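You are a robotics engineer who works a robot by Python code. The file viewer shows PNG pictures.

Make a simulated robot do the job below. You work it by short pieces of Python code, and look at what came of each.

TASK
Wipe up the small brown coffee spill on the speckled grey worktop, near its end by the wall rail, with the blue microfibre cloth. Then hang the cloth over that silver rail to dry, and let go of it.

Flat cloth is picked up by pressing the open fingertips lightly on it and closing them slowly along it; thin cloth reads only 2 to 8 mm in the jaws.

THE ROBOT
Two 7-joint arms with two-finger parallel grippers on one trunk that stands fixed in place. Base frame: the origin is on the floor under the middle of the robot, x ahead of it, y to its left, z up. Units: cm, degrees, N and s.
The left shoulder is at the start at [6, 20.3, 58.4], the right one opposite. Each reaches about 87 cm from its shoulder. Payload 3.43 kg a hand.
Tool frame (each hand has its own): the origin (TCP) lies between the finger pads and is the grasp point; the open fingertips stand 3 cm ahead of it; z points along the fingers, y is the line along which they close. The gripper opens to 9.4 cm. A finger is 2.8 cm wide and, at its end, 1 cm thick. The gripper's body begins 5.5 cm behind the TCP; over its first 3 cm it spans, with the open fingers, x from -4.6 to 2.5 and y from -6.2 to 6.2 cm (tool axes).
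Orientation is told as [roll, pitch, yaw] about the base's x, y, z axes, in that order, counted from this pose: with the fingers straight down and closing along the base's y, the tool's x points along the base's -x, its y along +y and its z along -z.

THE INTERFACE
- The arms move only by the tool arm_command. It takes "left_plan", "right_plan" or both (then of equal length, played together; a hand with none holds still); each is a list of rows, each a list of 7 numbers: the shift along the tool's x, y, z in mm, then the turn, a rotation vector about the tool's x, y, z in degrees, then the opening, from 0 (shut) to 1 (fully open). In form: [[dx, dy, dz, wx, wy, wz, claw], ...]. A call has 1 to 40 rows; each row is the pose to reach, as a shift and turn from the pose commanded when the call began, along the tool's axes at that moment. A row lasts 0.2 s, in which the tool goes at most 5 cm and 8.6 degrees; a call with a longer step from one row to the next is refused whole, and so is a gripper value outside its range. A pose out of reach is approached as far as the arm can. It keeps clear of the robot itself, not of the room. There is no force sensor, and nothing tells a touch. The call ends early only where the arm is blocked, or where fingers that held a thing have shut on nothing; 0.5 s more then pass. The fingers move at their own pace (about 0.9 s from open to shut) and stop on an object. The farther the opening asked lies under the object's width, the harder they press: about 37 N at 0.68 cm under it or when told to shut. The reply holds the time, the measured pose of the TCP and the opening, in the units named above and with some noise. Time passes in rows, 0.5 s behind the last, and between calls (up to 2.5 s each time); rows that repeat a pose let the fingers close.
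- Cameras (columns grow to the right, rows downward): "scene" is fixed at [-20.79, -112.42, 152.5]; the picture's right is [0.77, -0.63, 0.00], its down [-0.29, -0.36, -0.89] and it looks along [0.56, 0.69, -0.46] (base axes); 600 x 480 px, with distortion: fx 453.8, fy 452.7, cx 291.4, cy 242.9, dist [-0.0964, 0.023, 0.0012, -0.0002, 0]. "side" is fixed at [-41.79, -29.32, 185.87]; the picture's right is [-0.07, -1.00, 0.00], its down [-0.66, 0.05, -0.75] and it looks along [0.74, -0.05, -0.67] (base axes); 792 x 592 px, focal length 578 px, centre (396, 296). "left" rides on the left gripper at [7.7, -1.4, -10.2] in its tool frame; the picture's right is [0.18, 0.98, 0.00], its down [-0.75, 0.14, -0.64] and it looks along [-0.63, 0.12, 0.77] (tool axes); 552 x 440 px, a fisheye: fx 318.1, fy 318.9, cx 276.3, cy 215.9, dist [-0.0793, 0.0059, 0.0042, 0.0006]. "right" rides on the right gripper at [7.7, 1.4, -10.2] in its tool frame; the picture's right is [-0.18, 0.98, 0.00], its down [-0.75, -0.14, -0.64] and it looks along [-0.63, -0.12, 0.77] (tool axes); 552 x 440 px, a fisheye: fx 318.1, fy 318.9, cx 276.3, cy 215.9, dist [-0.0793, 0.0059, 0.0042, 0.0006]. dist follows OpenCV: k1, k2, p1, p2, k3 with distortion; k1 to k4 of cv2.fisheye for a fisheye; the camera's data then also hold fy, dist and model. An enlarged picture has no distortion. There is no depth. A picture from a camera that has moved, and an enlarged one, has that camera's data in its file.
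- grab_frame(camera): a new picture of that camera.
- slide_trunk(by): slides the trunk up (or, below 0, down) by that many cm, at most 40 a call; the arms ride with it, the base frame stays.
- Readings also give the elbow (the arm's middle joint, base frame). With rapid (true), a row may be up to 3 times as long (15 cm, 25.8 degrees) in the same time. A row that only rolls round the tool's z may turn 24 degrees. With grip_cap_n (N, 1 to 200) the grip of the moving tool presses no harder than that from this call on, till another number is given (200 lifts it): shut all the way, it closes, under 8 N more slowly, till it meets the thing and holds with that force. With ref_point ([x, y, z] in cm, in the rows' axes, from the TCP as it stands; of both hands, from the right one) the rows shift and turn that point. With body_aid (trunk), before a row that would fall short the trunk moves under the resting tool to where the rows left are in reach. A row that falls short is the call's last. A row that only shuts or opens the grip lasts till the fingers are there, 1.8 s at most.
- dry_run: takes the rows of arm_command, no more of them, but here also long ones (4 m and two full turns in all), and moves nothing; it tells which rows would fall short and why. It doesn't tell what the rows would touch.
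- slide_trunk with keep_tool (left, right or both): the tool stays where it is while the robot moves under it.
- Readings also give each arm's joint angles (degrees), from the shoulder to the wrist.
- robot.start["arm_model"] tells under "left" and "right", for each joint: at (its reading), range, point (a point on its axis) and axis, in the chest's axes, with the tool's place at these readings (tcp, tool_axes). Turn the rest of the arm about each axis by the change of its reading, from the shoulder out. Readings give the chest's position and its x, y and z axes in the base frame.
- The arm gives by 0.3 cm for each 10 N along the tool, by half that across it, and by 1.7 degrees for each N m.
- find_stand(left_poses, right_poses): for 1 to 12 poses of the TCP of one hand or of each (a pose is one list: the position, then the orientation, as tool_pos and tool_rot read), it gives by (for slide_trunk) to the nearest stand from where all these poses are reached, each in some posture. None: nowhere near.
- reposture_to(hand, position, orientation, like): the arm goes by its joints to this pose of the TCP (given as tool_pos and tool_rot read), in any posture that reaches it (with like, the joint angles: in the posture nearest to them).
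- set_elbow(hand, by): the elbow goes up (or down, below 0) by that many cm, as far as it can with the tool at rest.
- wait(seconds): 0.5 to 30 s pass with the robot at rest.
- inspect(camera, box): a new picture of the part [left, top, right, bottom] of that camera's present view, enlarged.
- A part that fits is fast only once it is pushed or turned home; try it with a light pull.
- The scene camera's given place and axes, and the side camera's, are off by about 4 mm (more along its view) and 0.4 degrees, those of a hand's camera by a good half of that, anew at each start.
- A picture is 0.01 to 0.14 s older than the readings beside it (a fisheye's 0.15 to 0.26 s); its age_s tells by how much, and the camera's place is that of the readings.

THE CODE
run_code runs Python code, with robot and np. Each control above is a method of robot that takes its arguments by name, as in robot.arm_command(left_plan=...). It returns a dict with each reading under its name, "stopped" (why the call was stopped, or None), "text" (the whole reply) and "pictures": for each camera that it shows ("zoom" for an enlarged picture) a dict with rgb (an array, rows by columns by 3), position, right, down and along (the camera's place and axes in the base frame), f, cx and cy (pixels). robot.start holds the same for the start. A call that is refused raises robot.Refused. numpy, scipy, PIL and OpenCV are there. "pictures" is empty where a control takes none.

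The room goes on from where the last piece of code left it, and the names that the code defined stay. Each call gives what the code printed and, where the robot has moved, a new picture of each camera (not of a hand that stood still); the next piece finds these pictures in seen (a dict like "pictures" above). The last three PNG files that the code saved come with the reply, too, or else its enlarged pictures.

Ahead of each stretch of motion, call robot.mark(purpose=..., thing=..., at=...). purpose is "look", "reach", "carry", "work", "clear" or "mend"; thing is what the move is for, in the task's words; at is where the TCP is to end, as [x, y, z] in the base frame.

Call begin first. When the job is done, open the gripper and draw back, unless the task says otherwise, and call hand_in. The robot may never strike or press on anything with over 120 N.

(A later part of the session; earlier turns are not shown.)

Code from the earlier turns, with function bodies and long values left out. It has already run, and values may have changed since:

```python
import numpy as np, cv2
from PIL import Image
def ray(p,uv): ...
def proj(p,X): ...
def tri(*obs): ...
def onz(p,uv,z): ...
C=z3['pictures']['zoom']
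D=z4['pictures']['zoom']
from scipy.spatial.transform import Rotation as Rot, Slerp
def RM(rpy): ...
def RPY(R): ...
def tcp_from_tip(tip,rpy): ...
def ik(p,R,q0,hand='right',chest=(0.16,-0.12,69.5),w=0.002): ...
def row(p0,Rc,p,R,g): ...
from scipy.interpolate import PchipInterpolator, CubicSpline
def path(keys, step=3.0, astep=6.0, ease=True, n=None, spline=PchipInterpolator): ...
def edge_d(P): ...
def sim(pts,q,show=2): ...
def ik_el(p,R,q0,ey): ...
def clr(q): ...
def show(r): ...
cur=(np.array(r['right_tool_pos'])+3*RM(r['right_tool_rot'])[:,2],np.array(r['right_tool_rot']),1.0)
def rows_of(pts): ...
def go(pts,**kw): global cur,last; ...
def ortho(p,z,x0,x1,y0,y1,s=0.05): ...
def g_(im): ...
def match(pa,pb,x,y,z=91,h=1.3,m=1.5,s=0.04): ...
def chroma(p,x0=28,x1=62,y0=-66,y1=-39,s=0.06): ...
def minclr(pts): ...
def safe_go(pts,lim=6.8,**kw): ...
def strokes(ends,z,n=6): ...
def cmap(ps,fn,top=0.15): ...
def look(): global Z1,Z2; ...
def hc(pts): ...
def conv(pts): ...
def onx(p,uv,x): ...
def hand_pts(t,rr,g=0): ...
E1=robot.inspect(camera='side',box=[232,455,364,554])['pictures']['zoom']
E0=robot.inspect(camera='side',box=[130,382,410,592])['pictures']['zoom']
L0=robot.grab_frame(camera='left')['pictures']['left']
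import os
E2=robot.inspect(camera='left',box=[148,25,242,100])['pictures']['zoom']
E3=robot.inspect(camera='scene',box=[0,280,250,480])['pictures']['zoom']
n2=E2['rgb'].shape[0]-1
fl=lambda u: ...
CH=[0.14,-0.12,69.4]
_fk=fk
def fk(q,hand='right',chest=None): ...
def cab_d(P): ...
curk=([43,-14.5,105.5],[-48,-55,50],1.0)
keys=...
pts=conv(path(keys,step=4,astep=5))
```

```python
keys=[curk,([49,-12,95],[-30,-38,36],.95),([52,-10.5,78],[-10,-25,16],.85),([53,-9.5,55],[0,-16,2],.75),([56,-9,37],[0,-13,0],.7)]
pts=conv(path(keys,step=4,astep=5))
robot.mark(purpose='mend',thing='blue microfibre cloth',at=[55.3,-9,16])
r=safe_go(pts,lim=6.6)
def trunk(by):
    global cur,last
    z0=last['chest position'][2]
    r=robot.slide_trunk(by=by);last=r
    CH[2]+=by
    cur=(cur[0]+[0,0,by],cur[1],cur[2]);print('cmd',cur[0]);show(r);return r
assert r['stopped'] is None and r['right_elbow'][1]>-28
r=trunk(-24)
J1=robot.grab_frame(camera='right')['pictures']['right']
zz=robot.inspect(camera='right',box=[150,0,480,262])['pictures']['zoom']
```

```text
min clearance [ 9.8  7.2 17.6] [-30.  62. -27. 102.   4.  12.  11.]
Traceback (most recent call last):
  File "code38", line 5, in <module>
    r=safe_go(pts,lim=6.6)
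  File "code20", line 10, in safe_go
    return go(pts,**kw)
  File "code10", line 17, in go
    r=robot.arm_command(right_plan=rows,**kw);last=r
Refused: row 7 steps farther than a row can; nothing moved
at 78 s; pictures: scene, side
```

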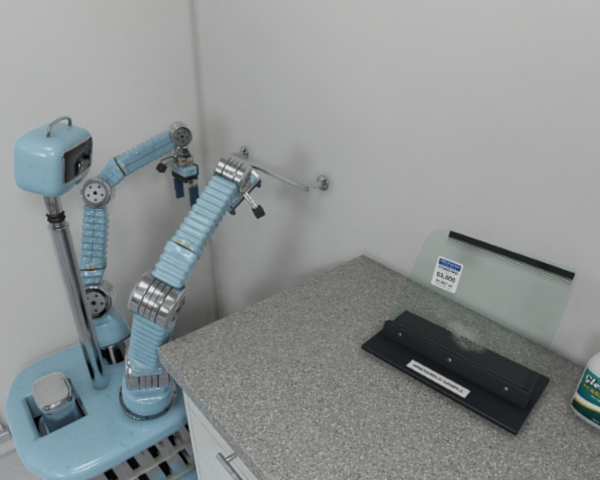

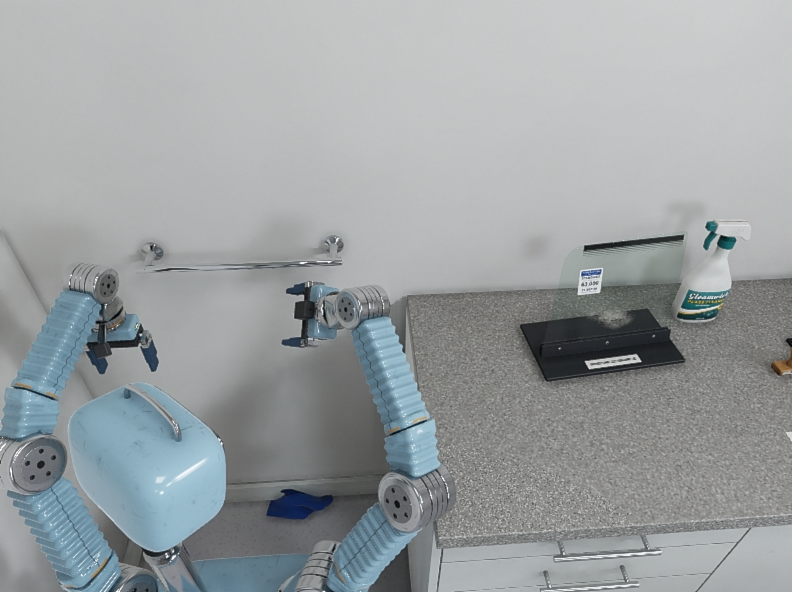

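```python
def RK(a): return RM([0,a[1],a[2]])@Rot.from_euler('z',a[0],degrees=True).as_matrix()
def kpath(keys,step=3.5,astep=7,n=None,ease=True):
    K=np.array([np.r_[k[0],k[1],k[2]] for k in keys],float)
    def dist(a,b):
        Ra,Rb=RK(a[3:6]),RK(b[3:6])
        return max(np.linalg.norm(a[:3]-3*Ra[:,2]-b[:3]+3*Rb[:,2])/step,np.degrees(Rot.from_matrix(Ra@Rb.T).magnitude())/astep,1e-5)
    s=np.r_[0,np.cumsum([dist(a,b) for a,b in zip(K[:-1],K[1:])])];f=PchipInterpolator(s,K)
    u=np.linspace(0,s[-1],300);V=f(u);L=np.r_[0,np.cumsum([dist(a,b) for a,b in zip(V[:-1],V[1:])])]
    N=n or int(np.ceil(L[-1]))+(2 if ease else 0);w=np.ones(N)
    if ease and N>3: w[0]=w[-1]=.35;w[1]=w[-2]=.7
    return [(v[:3],RPY(RK(v[3:6])),float(np.clip(v[6],0,1))) for v in f(np.interp(np.cumsum(w)/w.sum()*L[-1],L,u))]
pts=kpath(keys,step=4.2)
robot.mark(purpose='mend',thing='blue microfibre cloth',at=[55.3,-9,16])
r=safe_go(pts,lim=6.6)
def trunk(by):
    global cur,last
    r=robot.slide_trunk(by=by);last=r
    CH[2]+=by
    cur=(cur[0]+[0,0,by],cur[1],cur[2]);print('cmd',cur[0]);show(r);return r
assert r['stopped'] is None and r['right_elbow'][1]>-28
r=trunk(-24)
J1=robot.grab_frame(camera='right')['pictures']['right']
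zz=robot.inspect(camera='right',box=[150,0,480,262])['pictures']['zoom']
```

```text
min clearance [ 9.7  7.2 17.5] [-30.  62. -27. 102.   4.  12.  12.]
cmd [56. -9. 37.] [ -0. -13.   0.]
t 83.8 stopped None tcp [55.68 -8.94 39.86] tip [56.37 -8.95 36.94] rot [-0.2, -13.2, 0.3] w 6.64
 q [-29.7, 61.3, -26.5, 102.2, 0.5, 11.9, 14.7] elbow [34.54, -11.59, 87.16] chest [0.19, -0.09, 69.37] clr [27.8, 19.1, 29.3]
cmd [56. -9. 13.]
t 87.1 stopped None tcp [55.57 -9.06 15.84] tip [56.26 -9.07 12.92] rot [-0.2, -13.2, 0.3] w 6.64
 q [-29.9, 61.1, -26.9, 102.3, 1.8, 12.1, 13.5] elbow [34.02, -11.56, 63.13] chest [0.14, 0.06, 45.28] clr [27.9, 19.1, 29.3]
at 87 s; pictures: scene, right, left, side, 160_zoom.png
```

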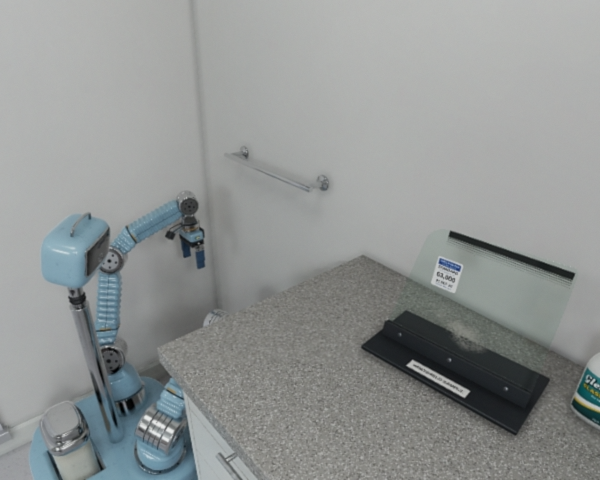

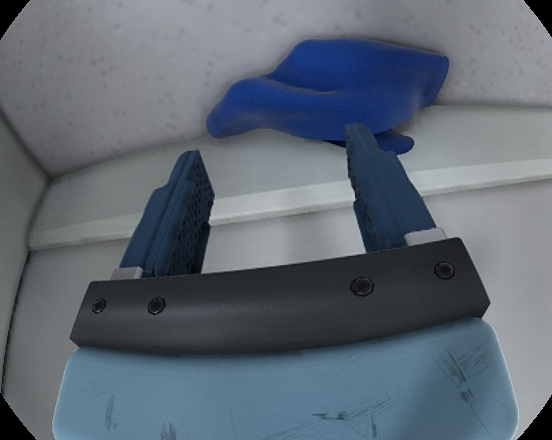

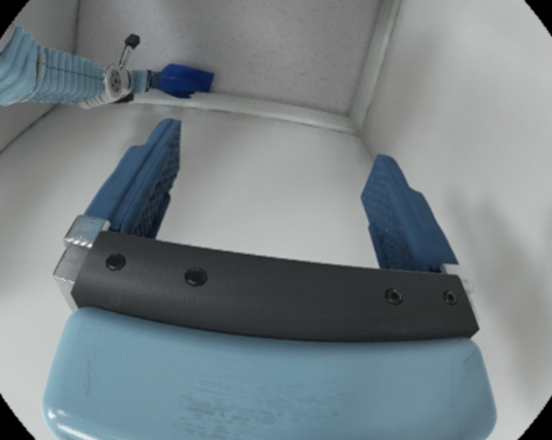

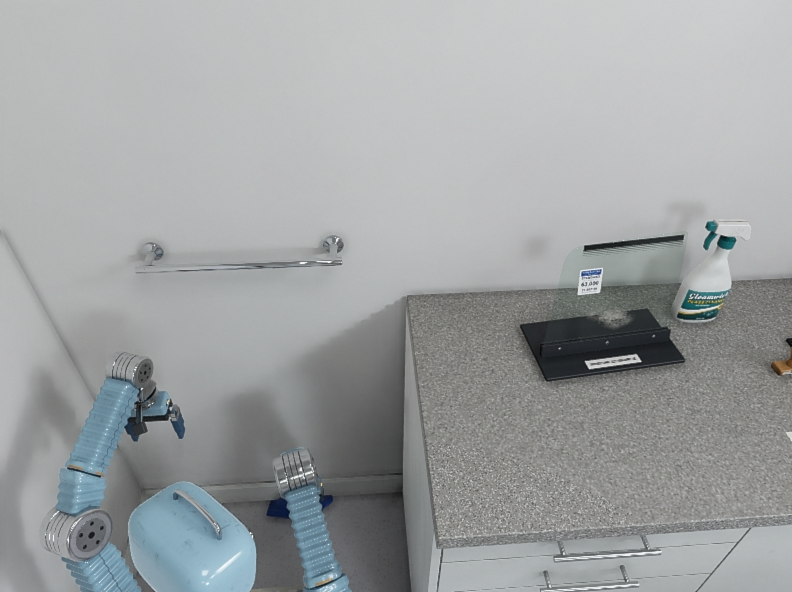

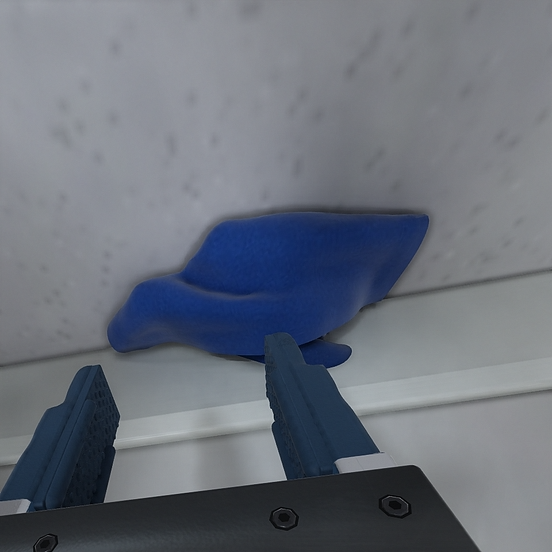

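```python
K1=robot.inspect(camera='right',box=[190,30,340,160])['pictures']['zoom']
K2=robot.inspect(camera='right',box=[320,25,470,165])['pictures']['zoom']
def enh(im): return (255*np.clip(im/160.,0,1)**0.8).astype(np.uint8)
Image.fromarray(np.hstack([enh(K2['rgb'])[::-1,::-1],enh(K1['rgb'])[::-1,::-1]])).save('k.png')
Image.fromarray(enh(E1['rgb'])[150:430,170:650]).resize((1200,700),Image.BICUBIC).save('k2.png')
Image.fromarray(enh(E2['rgb'][::-1,::-1])[120:350,60:440]).resize((1140,690),Image.BICUBIC).save('k3.png')
for n,a,b,c in [('B',(237,270),(101,163),(383,299)),('fold left',(209,364),(84,249),(429,216)),('A',(597,238),(397,215),(119,352)),('D',(290,217),(163,151),(352,350)),('bump',(540,325),(355,295),(135,288)),('bump2',(440,380),(270,318),(215,226))]:
    print(n,tri((E1,a),(E2,fl(b)),(zz,c)))
print('skirting foot',onz(zz,(10,364),0),onz(zz,(100,350),0),onz(zz,(450,287),0),onz(zz,(540,271),0))
```

```text
B (array([62.74,  5.58,  0.9 ]), [0.57, 0.29, 0.35])
fold left (array([56.85,  6.47,  1.58]), [0.58, 0.29, 0.33])
A (array([ 62.61, -14.95,   2.17]), [0.35, 0.23, 0.46])
D (array([63.14,  1.98,  5.47]), [0.6, 0.29, 0.37])
bump (array([ 56.96, -11.76,   3.27]), [0.21, 0.21, 0.4])
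bump2 (array([54.78, -6.3 ,  2.1 ]), [0.31, 0.12, 0.38])
skirting foot [ 63.03 -25.65   0.  ] [ 63.2  -17.37   0.  ] [63.04 10.56 -0.  ] [63.02 16.72  0.  ]
at 87 s; pictures: k.png, k2.png, k3.png
```

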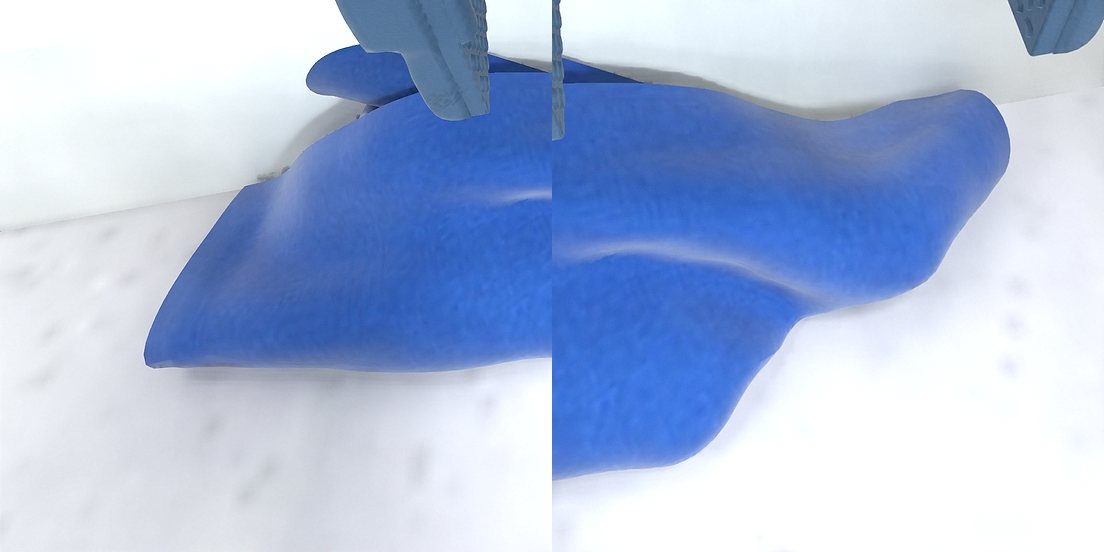

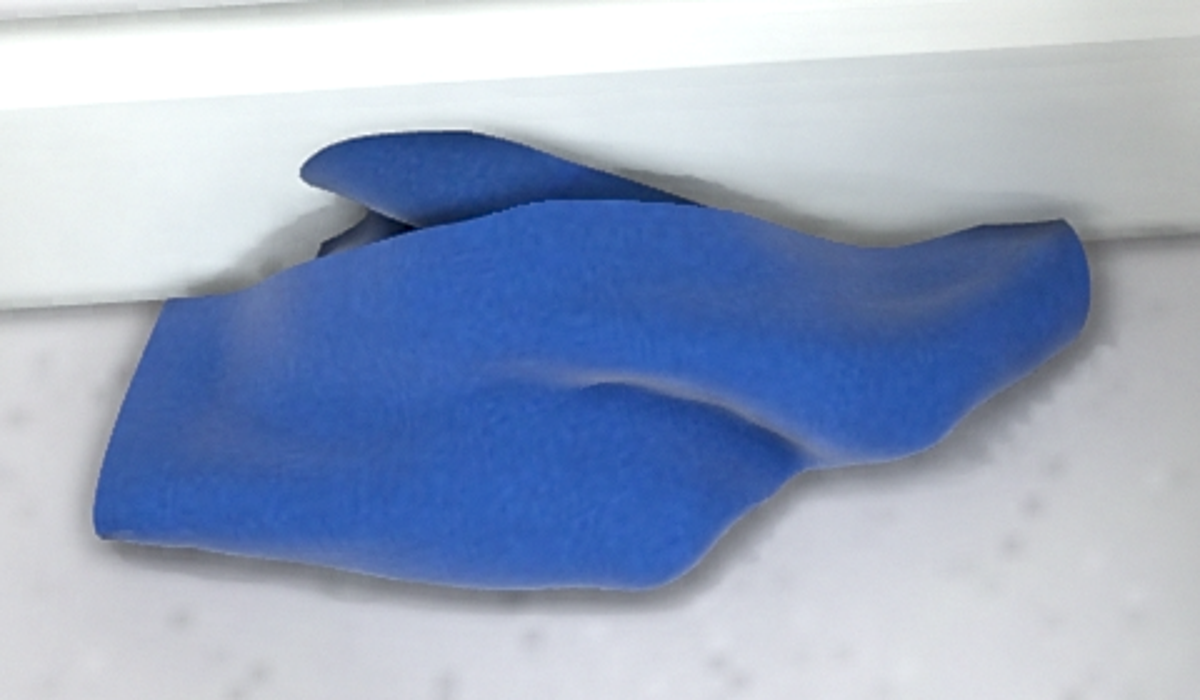

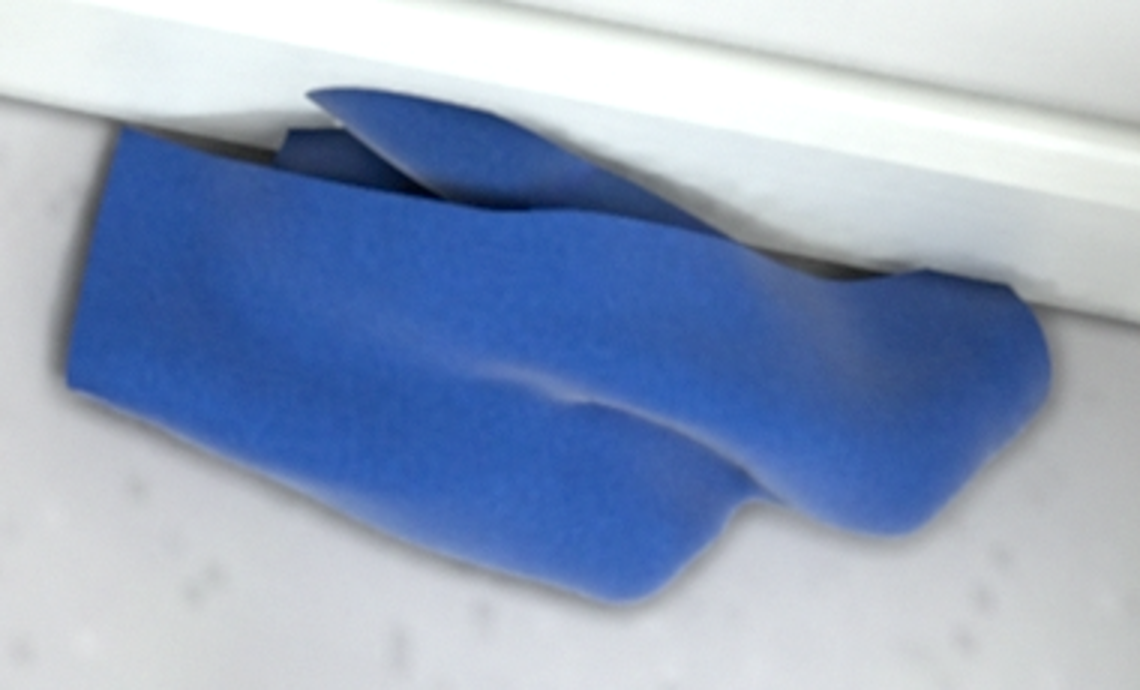

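```python
GR=[7,-19,0]
pts=path([cur,([59.5,-12.6,6.5],[5,-17,0],.78),([60.4,-13.0,3.5],GR,.8),([60.4,-12.9,1.0],GR,.8)],step=1.6)
sim(pts,np.array(last['right_joint angles']),2)
R=RM(GR);p=tcp_from_tip(*pts[-1][:2]);print((np.array([[-4.6,2,-5.5],[-4.6,-2,-5.5],[-1.4,4.8,3],[-1.4,-4.8,3],[1.4,4.8,3],[1.4,-4.8,3]])@R.T+p).round(2))
robot.mark(purpose='mend',thing='blue microfibre cloth',at=list(map(float,p)))
r=safe_go(pts)
zz=robot.inspect(camera='right',box=[130,40,420,271])['pictures']['zoom']
```

```text
0 [56.3 -9.3 12.6] [  0. -13.   0.] [-29.  62. -26. 102.   2.  11.  13.] 0.0 el [ 34.7 -12.   62.8] d 27.5 19.1 28.9
2 [ 57.5 -10.8  10.7] [  2. -14.   0.] [-23.  63. -23. 100.   1.   9.  10.] 0.0 el [ 36.1 -14.1  61.2] d 25.4 19.1 26.6
4 [ 58.8 -12.1   8.3] [  4. -16.   0.] [-17.  65. -20.  97.  -1.   5.   8.] 0.0 el [ 37.6 -16.5  58.9] d 23.0 19.1 24.2
6 [ 59.9 -12.8   5.6] [  6. -18.   0.] [-11.  68. -17.  94.  -3.   2.   6.] 0.0 el [ 38.8 -18.6  56.3] d 20.9 19.1 22.1
8 [ 60.4 -13.    2.6] [  7. -19.   0.] [ -7.  72. -14.  91.  -4.  -1.   4.] 0.0 el [ 39.6 -19.7  53.5] d 19.8 19.1 21.0
10 [ 60.4 -12.9   1. ] [  7. -19.   0.] [ -6.  75. -14.  89.  -4.  -2.   4.] 0.0 el [ 39.9 -19.6  52. ] d 19.9 19.1 21.2
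[[ 6.192e+01 -1.195e+01  1.071e+01]
 [ 6.208e+01 -1.592e+01  1.024e+01]
 [ 6.153e+01 -8.140e+00  2.010e+00]
 [ 6.191e+01 -1.766e+01  9.000e-01]
 [ 5.889e+01 -8.140e+00  1.100e+00]
 [ 5.927e+01 -1.766e+01 -1.000e-02]]
min clearance [19.8 19.1 21. ] [ -6.  75. -14.  89.  -4.  -2.   4.]
cmd [ 60.4 -12.9   1. ] [  7. -19.   0.]
t 89.5 stopped None tcp [ 59.83 -13.28   3.89] tip [ 60.81 -12.92   1.08] rot [6.8, -19.3, 0.3] w 7.6
 q [-6.5, 74.2, -14.2, 88.8, -3.5, -1.3, 3.6] elbow [40.19, -19.62, 51.99] chest [0.05, 0.04, 45.24] clr [19.8, 19.1, 21.1]
at 90 s; pictures: scene, right, side, 166_zoom.png
```

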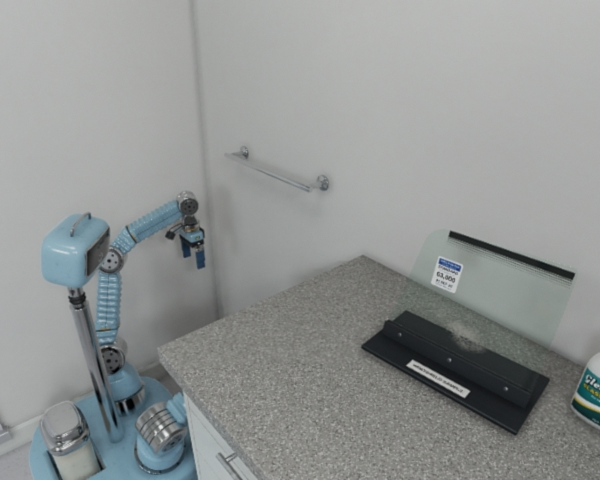

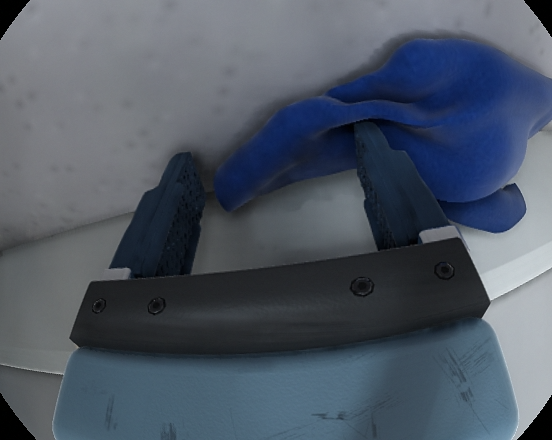

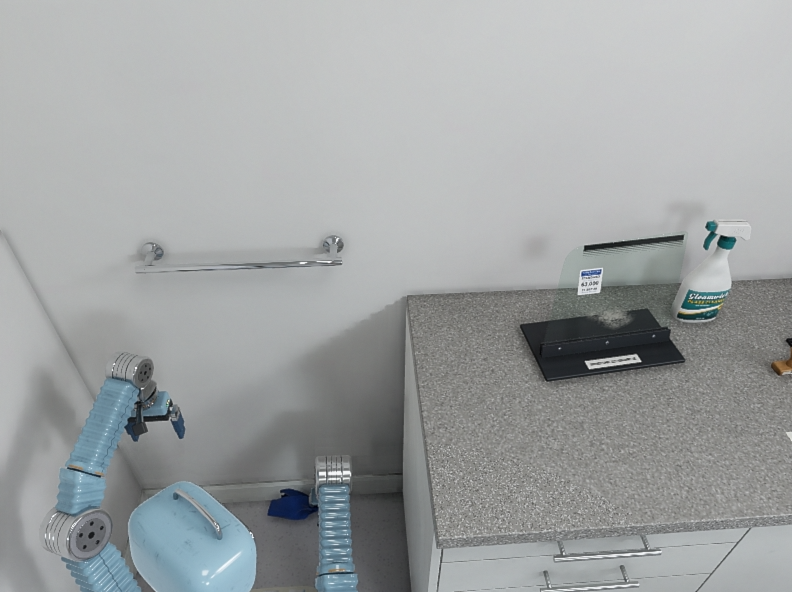

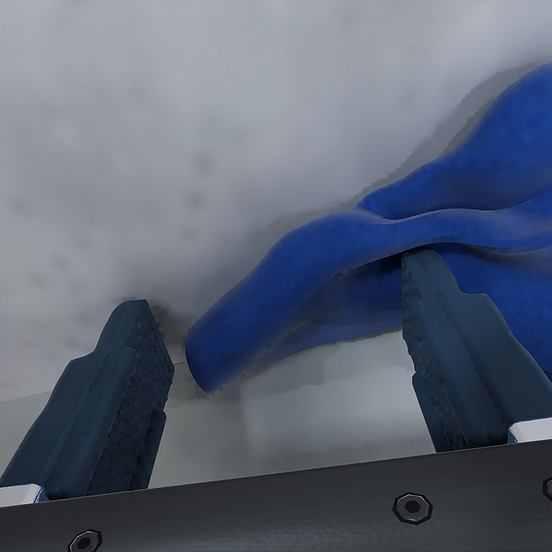

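```python
N=10
pts=[([60.4,-12.9-0.03*(i+1),1.0-0.03*(i+1)],GR,0.8*(1-(i+1)/N)) for i in range(N)]
pts.append(pts[-1])
robot.mark(purpose='mend',thing='blue microfibre cloth',at=list(map(float,tcp_from_tip(*pts[-1][:2]))))
r=go(pts)
zz=robot.inspect(camera='right',box=[130,40,420,271])['pictures']['zoom']
ll=robot.inspect(camera='left',box=[110,35,230,131])['pictures']['zoom']
```

```text
cmd [ 60.4 -13.2   0.7] [  7. -19.   0.]
t 94.1 stopped None tcp [ 59.68 -13.48   3.7 ] tip [ 60.66 -13.09   0.89] rot [7.5, -19.3, 0.0] w 0.87
 q [-5.3, 73.9, -13.2, 89.1, -4.1, -1.5, 3.0] elbow [40.09, -20.22, 51.85] chest [0.03, 0.05, 45.24] clr [19.2, 19.1, 20.4]
at 94 s; pictures: scene, right, side, 170_zoom.png, 171_zoom.png
```

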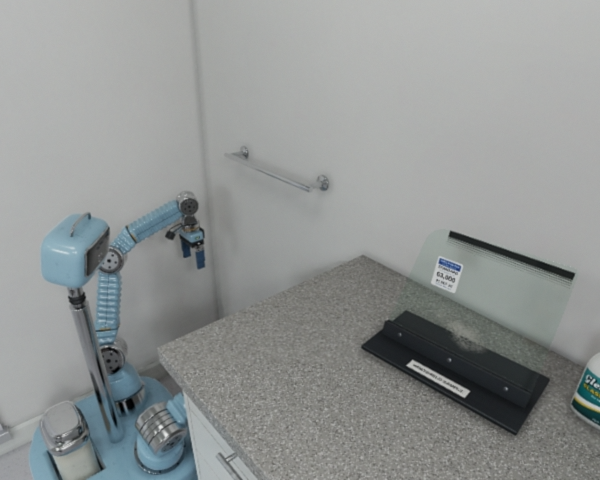

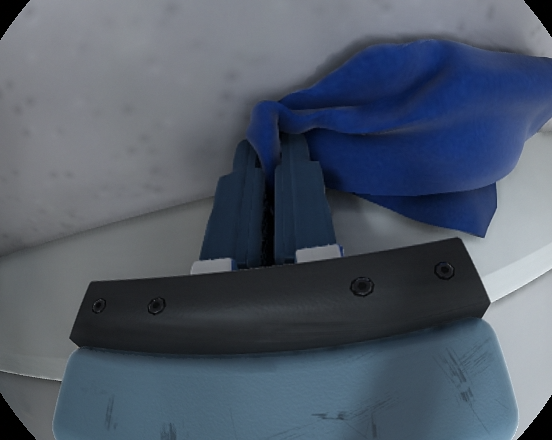

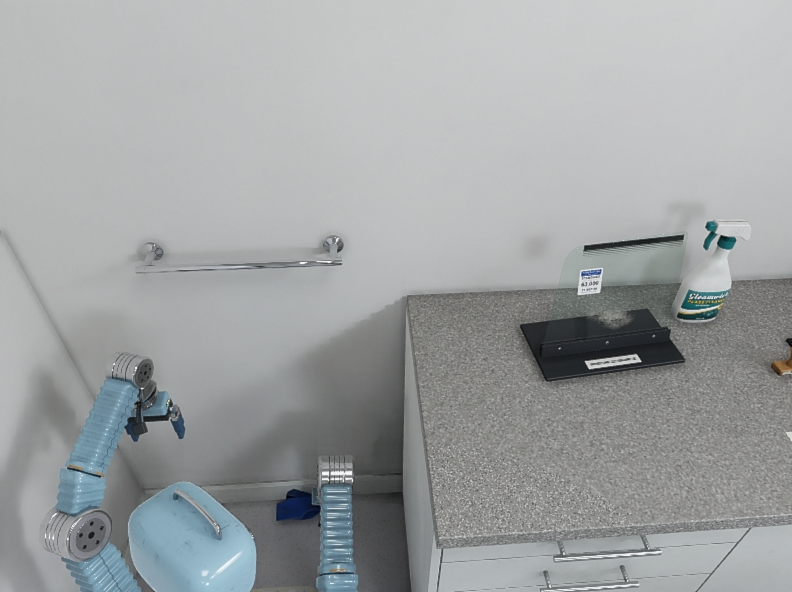

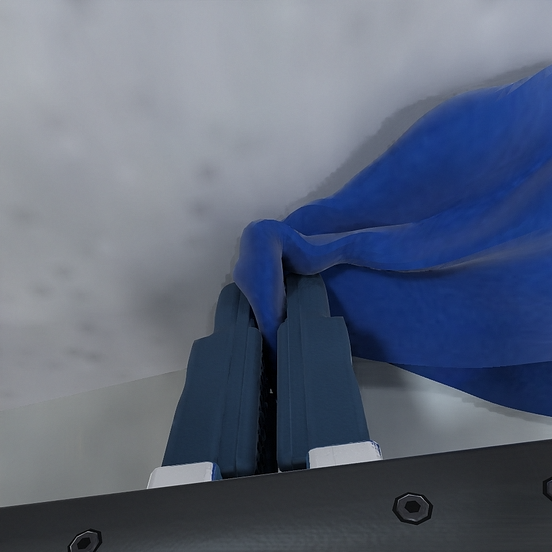

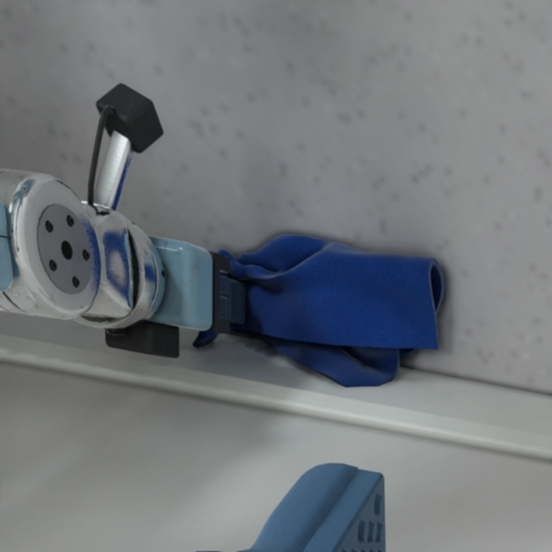

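```python
robot.mark(purpose='mend',thing='blue microfibre cloth',at=[47.5,-9,132])
r=trunk(24)
def toK(rpy,yaw_hint=0):
    R=RM(rpy);d=R[:,2];yaw=np.degrees(np.arctan2(d[1],d[0]));pit=-np.degrees(np.arccos(-d[2]))
    M=RM([0,pit,yaw]).T@R
    return [np.degrees(np.arctan2(M[1,0],M[0,0])),pit,yaw]
curk=(cur[0],toK(cur[1]),0);print(curk)
keys=[curk,([56,-9,37],[0,-13,0],0),([53,-9.5,55],[0,-15,2],0),([52,-10,78],[0,-22,8],0),([50,-10,98],[0,-36,14],0),([49.5,-9,118],[0,-70,22],0),([50,-7,133],[0,-105,30],0)]
pts=kpath(keys,step=4.2);print(len(pts),hc(pts))
qq=sim(pts,np.array(last['right_joint angles']),2)
print(robot.dry_run(right_plan=rows_of(pts))['text'])
ll=robot.inspect(camera='left',box=[90,25,230,137])['pictures']['zoom']
```

```text
cmd [ 60.4 -13.2  24.7]
t 97.6 stopped None tcp [ 59.79 -13.68  27.4 ] tip [ 60.77 -13.31  24.59] rot [7.1, -19.2, 0.2] w 0.82
 q [-5.7, 74.4, -13.8, 88.8, -4.2, -1.5, 3.5] elbow [39.94, -19.81, 75.67] chest [0.16, 0.1, 69.34] clr [19.5, 19.1, 20.7]
(array([ 60.4, -13.2,  24.7]), [np.float64(19.490616482168107), np.float64(-20.20368322752728), np.float64(20.663433020172963)], 0)
31 ('max x', np.float64(61.3), 'rail dist', np.float64(6.0))
0 [ 59.9 -12.6  25.8] [  6. -18.   0.] [ -9.  74. -16.  91.  -2.  -1.   5.] 0.0 el [ 39.7 -18.3  77. ] d 21.2 19.1 22.4
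2 [ 57.6 -10.   31.7] [  1. -15.   0.] [-23.  68. -24.  97.   2.   7.  11.] 0.0 el [ 37.  -12.7  82.7] d 26.8 19.1 28.1
4 [55.4 -9.  39.4] [  0. -13.   0.] [-32.  58. -28. 105.   2.  13.  13.] 0.0 el [ 33.1 -11.7  89.1] d 27.8 19.1 29.3
6 [53.9 -9.2 47.4] [  0. -14.   1.] [-39.  47. -32. 110.   0.  19.  14.] 0.0 el [ 28.3 -13.   94.8] d 26.8 19.1 28.3
8 [53.  -9.5 55.5] [ -0. -15.   2.] [-47.  37. -37. 112.  -3.  28.  15.] 0.0 el [ 23.3 -15.1  98.9] d 25.7 19.1 26.8
10 [52.6 -9.7 63.6] [  0. -17.   4.] [-53.  28. -41. 109.  -7.  38.  16.] 0.0 el [ 18.9 -17.8 101.5] d 24.0 19.1 25.6
12 [52.3 -9.9 71.8] [  0. -20.   6.] [-59.  20. -43. 104. -12.  49.  17.] 0.0 el [ 15.5 -20.8 102.7] d 22.0 18.9 24.6
14 [ 51.9 -10.   80. ] [ -0. -23.   9.] [-63.  15. -43.  96. -15.  59.  16.] 0.0 el [ 13.2 -23.2 103.2] d 20.3 17.3 24.3
16 [ 50.9 -10.   88.2] [  0. -28.  11.] [-67.  10. -42.  87. -18.  67.  16.] 0.0 el [ 11.6 -25.  103.3] d 18.9 16.0 24.5
18 [ 50.1 -10.   96.4] [  0. -34.  13.] [-70.   8. -40.  77. -21.  73.  14.] 0.0 el [ 10.8 -25.9 103.3] d 18.3 15.4 25.1
20 [ 49.8  -9.8 104.8] [  0. -45.  16.] [-72.   7. -39.  67. -22.  74.  11.] 0.0 el [ 10.3 -26.2 103.3] d 18.0 15.2 25.7
22 [ 49.6  -9.4 112.2] [ -0. -58.  19.] [-75.   5. -37.  62. -25.  68.   9.] 0.0 el [  9.7 -27.  103.2] d 17.4 14.6 25.5
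24 [ 49.5  -8.9 118.8] [ -0. -72.  22.] [-76.   4. -36.  58. -26.  59.   7.] 0.0 el [  9.4 -27.6 103.1] d 16.9 14.2 25.3
26 [ 49.6  -8.3 125. ] [  0. -85.  25.] [-75.   5. -35.  55. -22.  48.   3.] 0.0 el [  9.5 -27.4 103.1] d 17.0 14.3 25.4
28 [ 49.8  -7.5 130.5] [-180.  -82. -152.] [-71.   6. -34.  54. -13.  35.  -3.] 0.0 el [ 10.  -26.8 103.2] d 17.5 14.7 25.6
30 [ 50.  -7. 133.] [ 180.  -75. -150.] [-67.   7. -32.  53.  -6.  27.  -8.] 0.0 el [ 10.6 -26.3 103.2] d 17.9 15.1 25.8
every row is in reach
at 99 s; pictures: scene, right, left, side, 175_zoom.png
```

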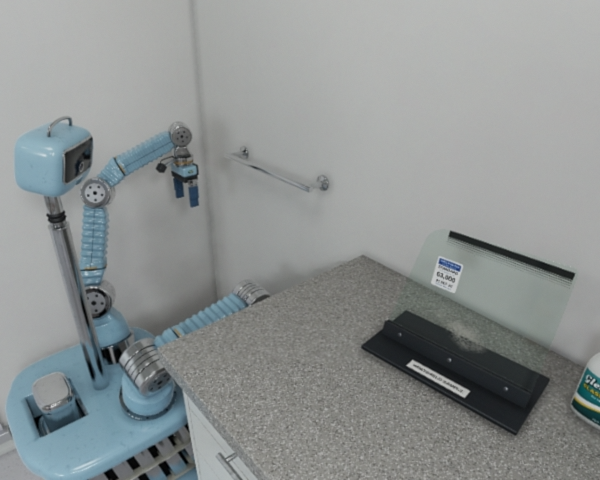

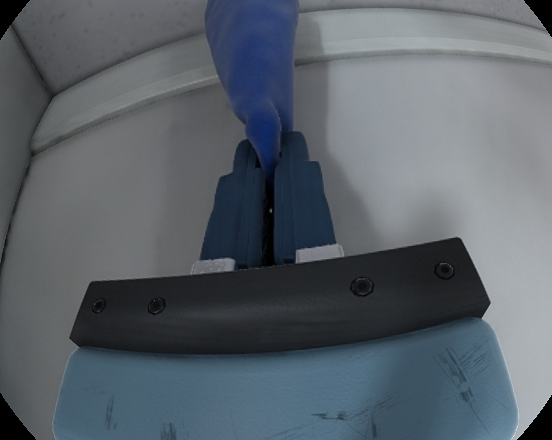

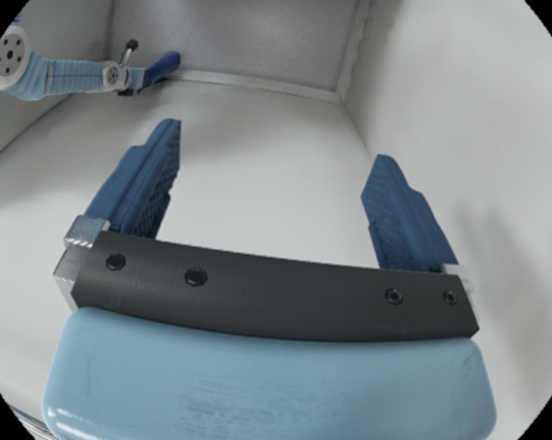

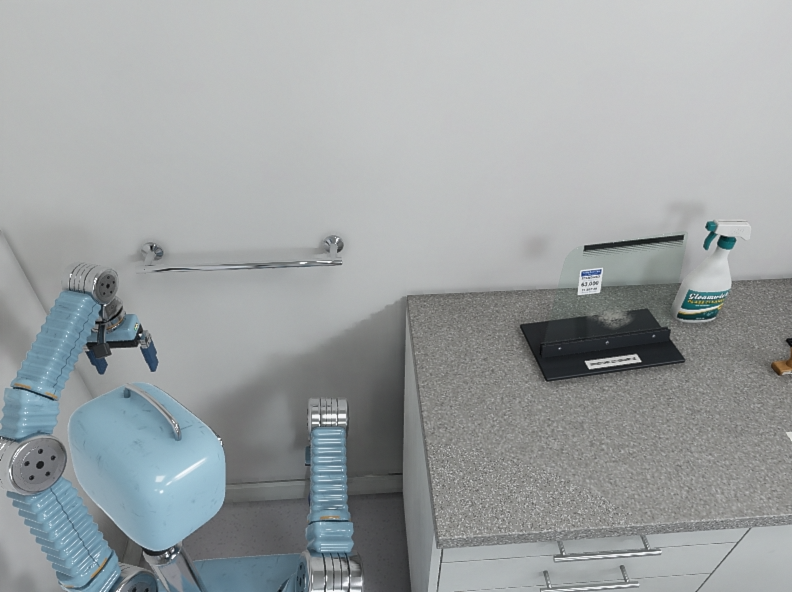

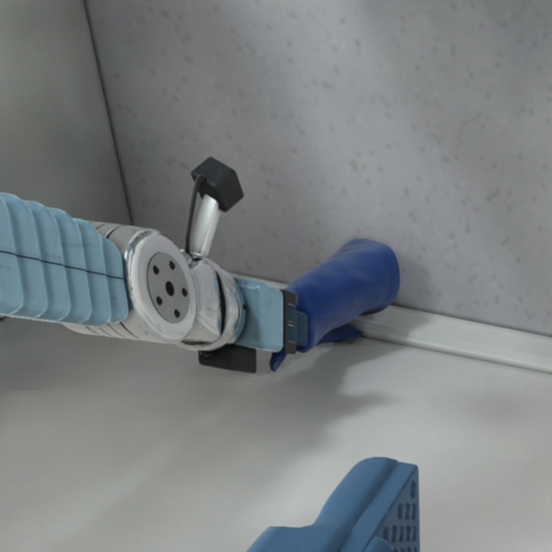

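```python
keys=[curk,([56,-9,37],[0,-13,0],0),([53,-9.5,55],[0,-15,2],0),([52,-10,78],[0,-22,5],0),([50,-10,98],[0,-36,8],0),([49.5,-9,114],[0,-62,10],0)]
pts=kpath(keys,step=4.0)
robot.mark(purpose='mend',thing='blue microfibre cloth',at=list(map(float,tcp_from_tip(*pts[-1][:2]))))
r=safe_go(pts);curk=keys[-1]
```

```text
min clearance [18.7 15.7 22.4] [-81.   8. -40.  61. -36.  68.  22.]
cmd [ 49.5  -9.  114. ] [ -0. -62.  10.]
t 106.7 stopped None tcp [ 46.88  -9.43 115.08] tip [ 49.49  -8.98 113.68] rot [-0.3, -62.2, 10.2] w 0.83
 q [-80.9, 6.7, -37.8, 62.0, -38.2, 68.2, 22.8] elbow [9.42, -25.82, 103.23] chest [0.13, 0.06, 69.34] clr [18.3, 15.4, 26.9]
at 107 s; pictures: scene, right, side
```

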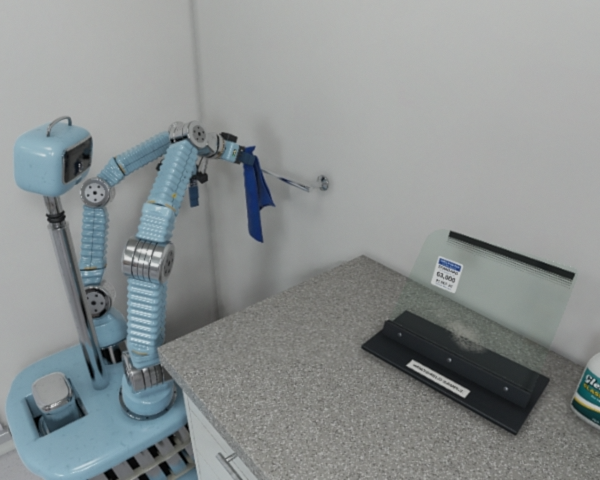

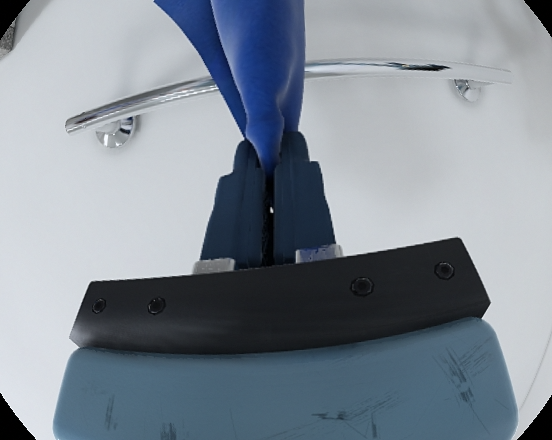

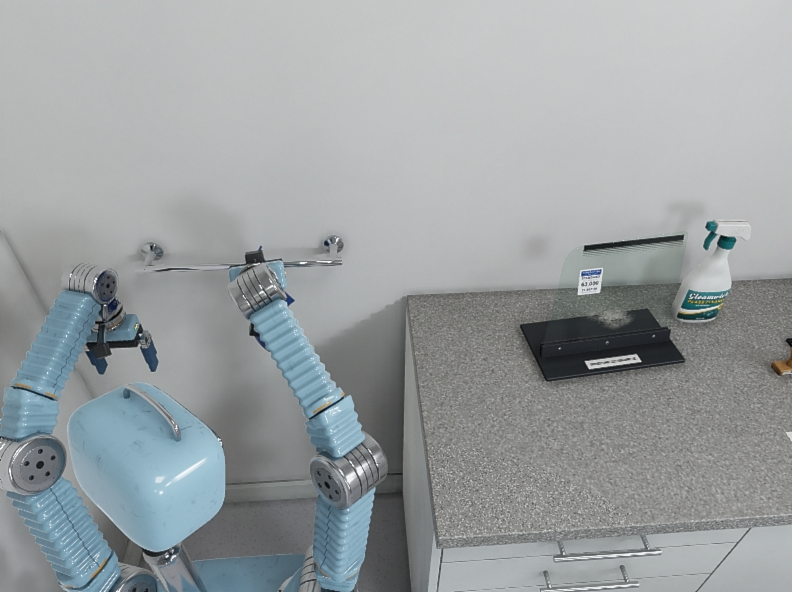

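```python
M1=robot.inspect(camera='scene',box=[185,135,325,247])['pictures']['zoom']
M2=robot.inspect(camera='side',box=[190,235,350,355])['pictures']['zoom']
M3=robot.grab_frame(camera='left')['pictures']['left']
M4=seen['right']
Image.fromarray(enh(M1['rgb'])[20:470,180:440]).resize((520,900),Image.BICUBIC).save('m1.png');Image.fromarray(M2['rgb']).save('m2.png');Image.fromarray(M3['rgb']).save('m3.png')
print('rail R end',tri((M4,(67,126)),(C,(731,235)),(D,(452,323))),'L end',tri((M4,(511,78)),(C,(52,262)),(D,(28,150))))
```

```text
rail R end (array([ 57.82, -24.89, 107.41]), [0.49, 0.34, 0.16]) L end (array([ 57.97,  19.53, 107.39]), [0.22, 0.44, 0.25])
at 110 s; pictures: m1.png, m2.png, m3.png
```

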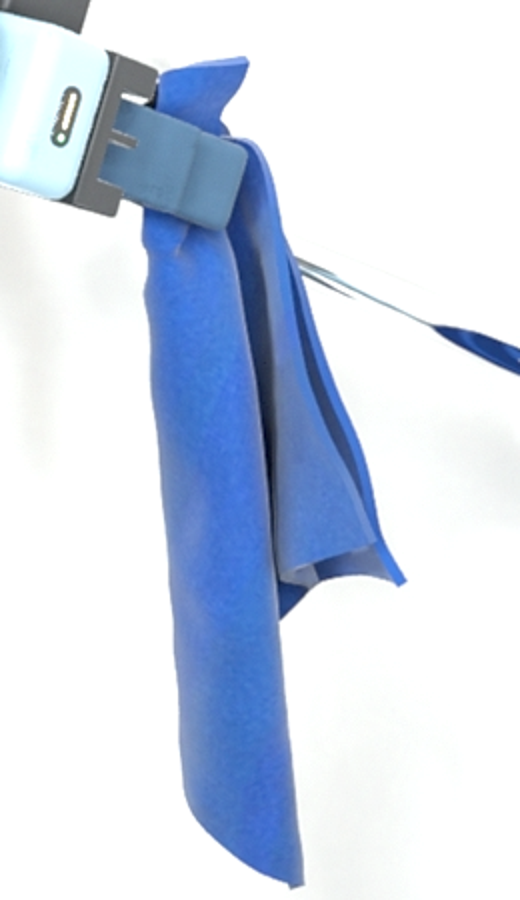

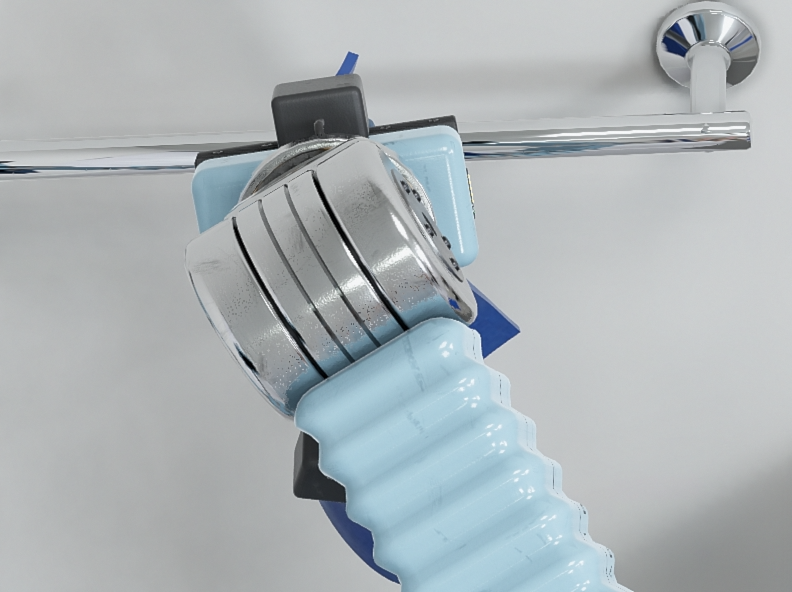

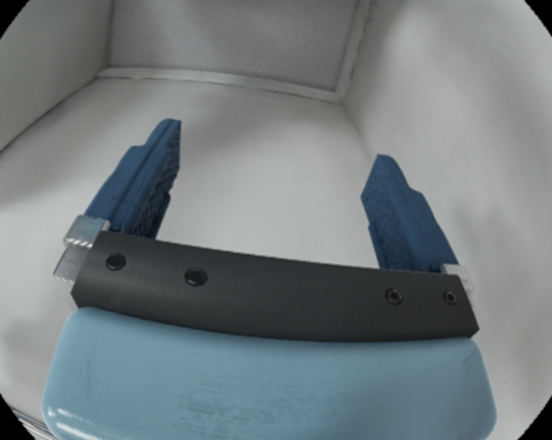

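```python
def ony(p,uv,y):
    o,d=ray(p,uv);return (o+d*(y-o[1])/d[1]).round(2)
print('B',tri((M1,(382.5,311.5)),(M2,(520,331)),(M4,(154,0))))
print('A',tri((M1,(303,49)),(M2,(353,53))))
for y in(-12,-9,-6): print(y,'bottom',ony(M1,(330,463),y),'left bottom',ony(M1,(273,420),y),'left mid',ony(M1,(263,290),y),'back fold',ony(M1,(321,328),y),'D',ony(M1,(366,292),y))
for z_ in (88,90,92,96,100): print(z_,onz(M2,(320,500),z_),onz(M2,(350,552),z_),onz(M2,(398,583),z_))
Image.fromarray(robot.inspect(camera='scene',box=[200,145,310,245])['pictures']['zoom']['rgb']).save('m1.png')
Image.fromarray(enh(robot.inspect(camera='right',box=[130,0,370,190])['pictures']['zoom']['rgb'])).save('m2.png')
```

```text
B (array([ 53.01, -14.48, 100.54]), [0.45, 0.49, 0.37])
A (array([ 50.5 ,  -9.65, 118.09]), [0.16, 0.16])
-12 bottom [ 49.76 -12.    88.24] left bottom [ 45.05 -12.    93.19] left mid [ 44.76 -12.   103.03] back fold [ 49.39 -12.    98.97] D [ 53.35 -12.   100.62]
-9 bottom [51.87 -9.   86.32] left bottom [47.01 -9.   91.42] left mid [ 46.72  -9.   101.56] back fold [51.49 -9.   97.37] D [55.57 -9.   99.07]
-6 bottom [53.98 -6.   84.4 ] left bottom [48.98 -6.   89.65] left mid [ 48.68  -6.   100.08] back fold [53.59 -6.   95.77] D [57.78 -6.   97.52]
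88 [55.96 -2.94 88.  ] [52.42 -4.72 88.  ] [50.27 -7.14 88.  ]
90 [53.97 -3.48 90.  ] [50.5  -5.22 90.  ] [48.39 -7.59 90.  ]
92 [51.97 -4.02 92.  ] [48.57 -5.72 92.  ] [46.51 -8.05 92.  ]
96 [47.97 -5.1  96.  ] [44.72 -6.73 96.  ] [42.75 -8.95 96.  ]
100 [ 43.98  -6.17 100.  ] [ 40.87  -7.73 100.  ] [ 38.98  -9.86 100.  ]
at 110 s; pictures: m1.png, m2.png
```

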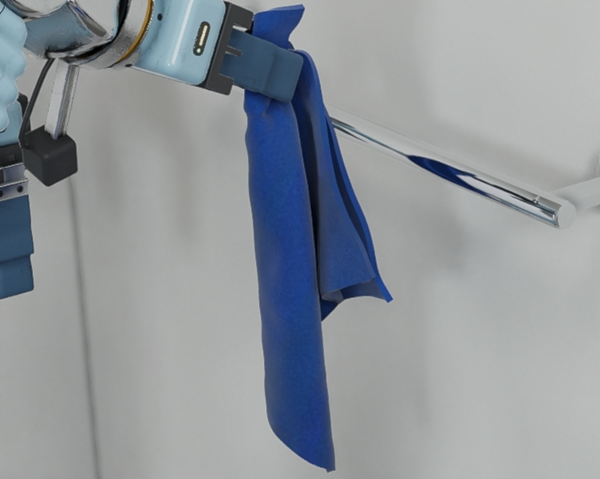

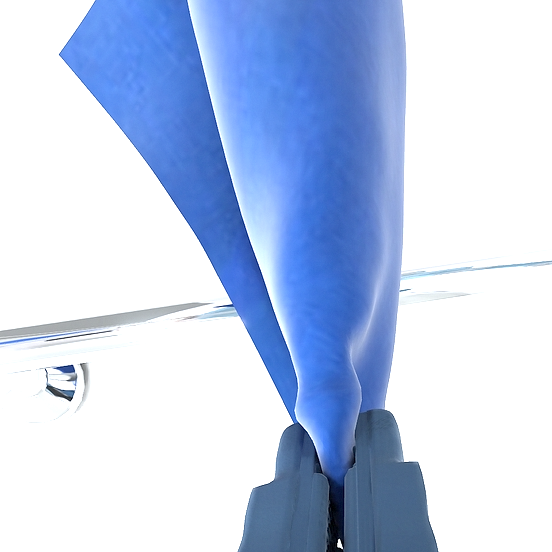

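```python
keys=[curk,([50,-9.5,128],[0,-92,8],0),([52.5,-10,137],[0,-114,6],0),([56,-10,139],[0,-122,6],0)]
pts=kpath(keys,step=3.0,astep=6)
qq=sim(pts,np.array(last['right_joint angles']),2)
p2=kpath([keys[-1],([61.8,-10,137.3],[0,-128,6],0),([62,-10,130],[0,-110,6],0),([61.5,-10,120],[0,-88,6],0)],step=2,astep=5)
sim(p2,qq,2);print(hc(pts+p2))
print(robot.dry_run(right_plan=rows_of(pts+p2))['text'])
robot.mark(purpose='mend',thing='blue microfibre cloth',at=list(map(float,tcp_from_tip(*pts[-1][:2]))))
r=safe_go(pts);curk=keys[-1];look()
```

```text
0 [ 49.5  -9.  115. ] [  0. -64.  10.] [-80.   7. -38.  61. -38.  67.  22.] 0.0 el [  9.4 -25.6 103.5] d 18.6 15.6 27.1
2 [ 49.6  -9.2 119.5] [ -0. -73.   9.] [-82.   7. -38.  59. -43.  62.  24.] 0.0 el [  9.1 -25.7 103.5] d 18.6 15.6 27.2
4 [ 49.8  -9.4 124.5] [  0. -84.   9.] [-83.   7. -38.  57. -49.  54.  27.] 0.0 el [  9.1 -25.4 103.5] d 18.8 15.7 27.4
6 [ 50.1  -9.6 129.4] [-180.  -85. -172.] [-83.   9. -39.  55. -55.  44.  31.] 0.0 el [  9.3 -24.7 103.6] d 19.4 16.3 27.9
8 [ 51.2  -9.9 134.1] [-180.  -74. -174.] [-79.  13. -41.  50. -56.  34.  34.] 0.0 el [ 10.4 -22.7 103.7] d 21.0 17.6 29.0
10 [ 53.4 -10.  137.8] [-180.  -63. -174.] [-70.  19. -43.  44. -55.  21.  39.] 0.0 el [ 13.  -20.1 103.3] d 22.9 19.1 30.2
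12 [ 56. -10. 139.] [-180.  -58. -174.] [-60.  24. -40.  36. -51.  14.  39.] 0.0 el [ 16.3 -18.4 102.4] d 24.0 19.1 30.6
0 [ 56.6 -10.  139. ] [-180.  -57. -174.] [-59.  25. -42.  35. -51.  13.  41.] 0.0 el [ 16.9 -18.  102.2] d 24.2 19.1 30.7
2 [ 59.7 -10.  138.5] [-180.  -53. -174.] [-52.  31. -45.  30. -49.   7.  47.] 0.0 el [ 20.1 -16.7 100.8] d 24.7 19.1 30.7
4 [ 61.9 -10.  136. ] [-180.  -54. -174.] [-58.  34. -64.  37. -42.  -0.  55.] 0.0 el [ 19.5 -15.2 100.9] d 26.2 19.1 31.7
6 [ 62.  -10.  132.4] [-180.  -64. -174.] [-62.  26. -53.  46. -46.   8.  44.] 0.0 el [ 16.6 -17.6 102.3] d 24.6 19.1 30.5
8 [ 62.  -10.  128.6] [-180.  -73. -174.] [-63.  22. -45.  51. -44.  17.  35.] 0.0 el [ 15.1 -19.6 102.8] d 23.1 19.1 29.5
10 [ 61.8 -10.  124.4] [-180.  -83. -174.] [-64.  18. -42.  56. -42.  25.  30.] 0.0 el [ 13.9 -21.  103.1] d 22.1 18.7 28.7
12 [ 61.6 -10.  120.7] [  0. -90.   6.] [-65.  17. -40.  59. -40.  32.  27.] 0.0 el [ 13.4 -21.8 103.2] d 21.5 18.2 28.2
13 [ 61.5 -10.  120. ] [  0. -88.   6.] [-65.  16. -40.  59. -39.  33.  27.] 0.0 el [ 13.3 -21.9 103.2] d 21.4 18.1 28.1
('max x', np.float64(62.9), 'rail dist', np.float64(7.2))
every row is in reach
min clearance [18.6 15.6 27.1] [-60.  24. -40.  36. -51.  14.  39.]
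cmd [ 56. -10. 139.] [-180.  -58. -174.]
t 112.6 stopped None tcp [ 53.44 -10.38 137.48] tip [ 55.96 -10.11 139.09] rot [179.8, -57.6, -173.6] w 0.83
 q [-61.8, 23.9, -44.0, 36.6, -48.1, 13.3, 38.0] elbow [15.86, -18.33, 102.6] chest [0.14, 0.07, 69.31] clr [24.0, 19.1, 30.6]
at 114 s; pictures: scene, right, side, z1.png, z2.png
```

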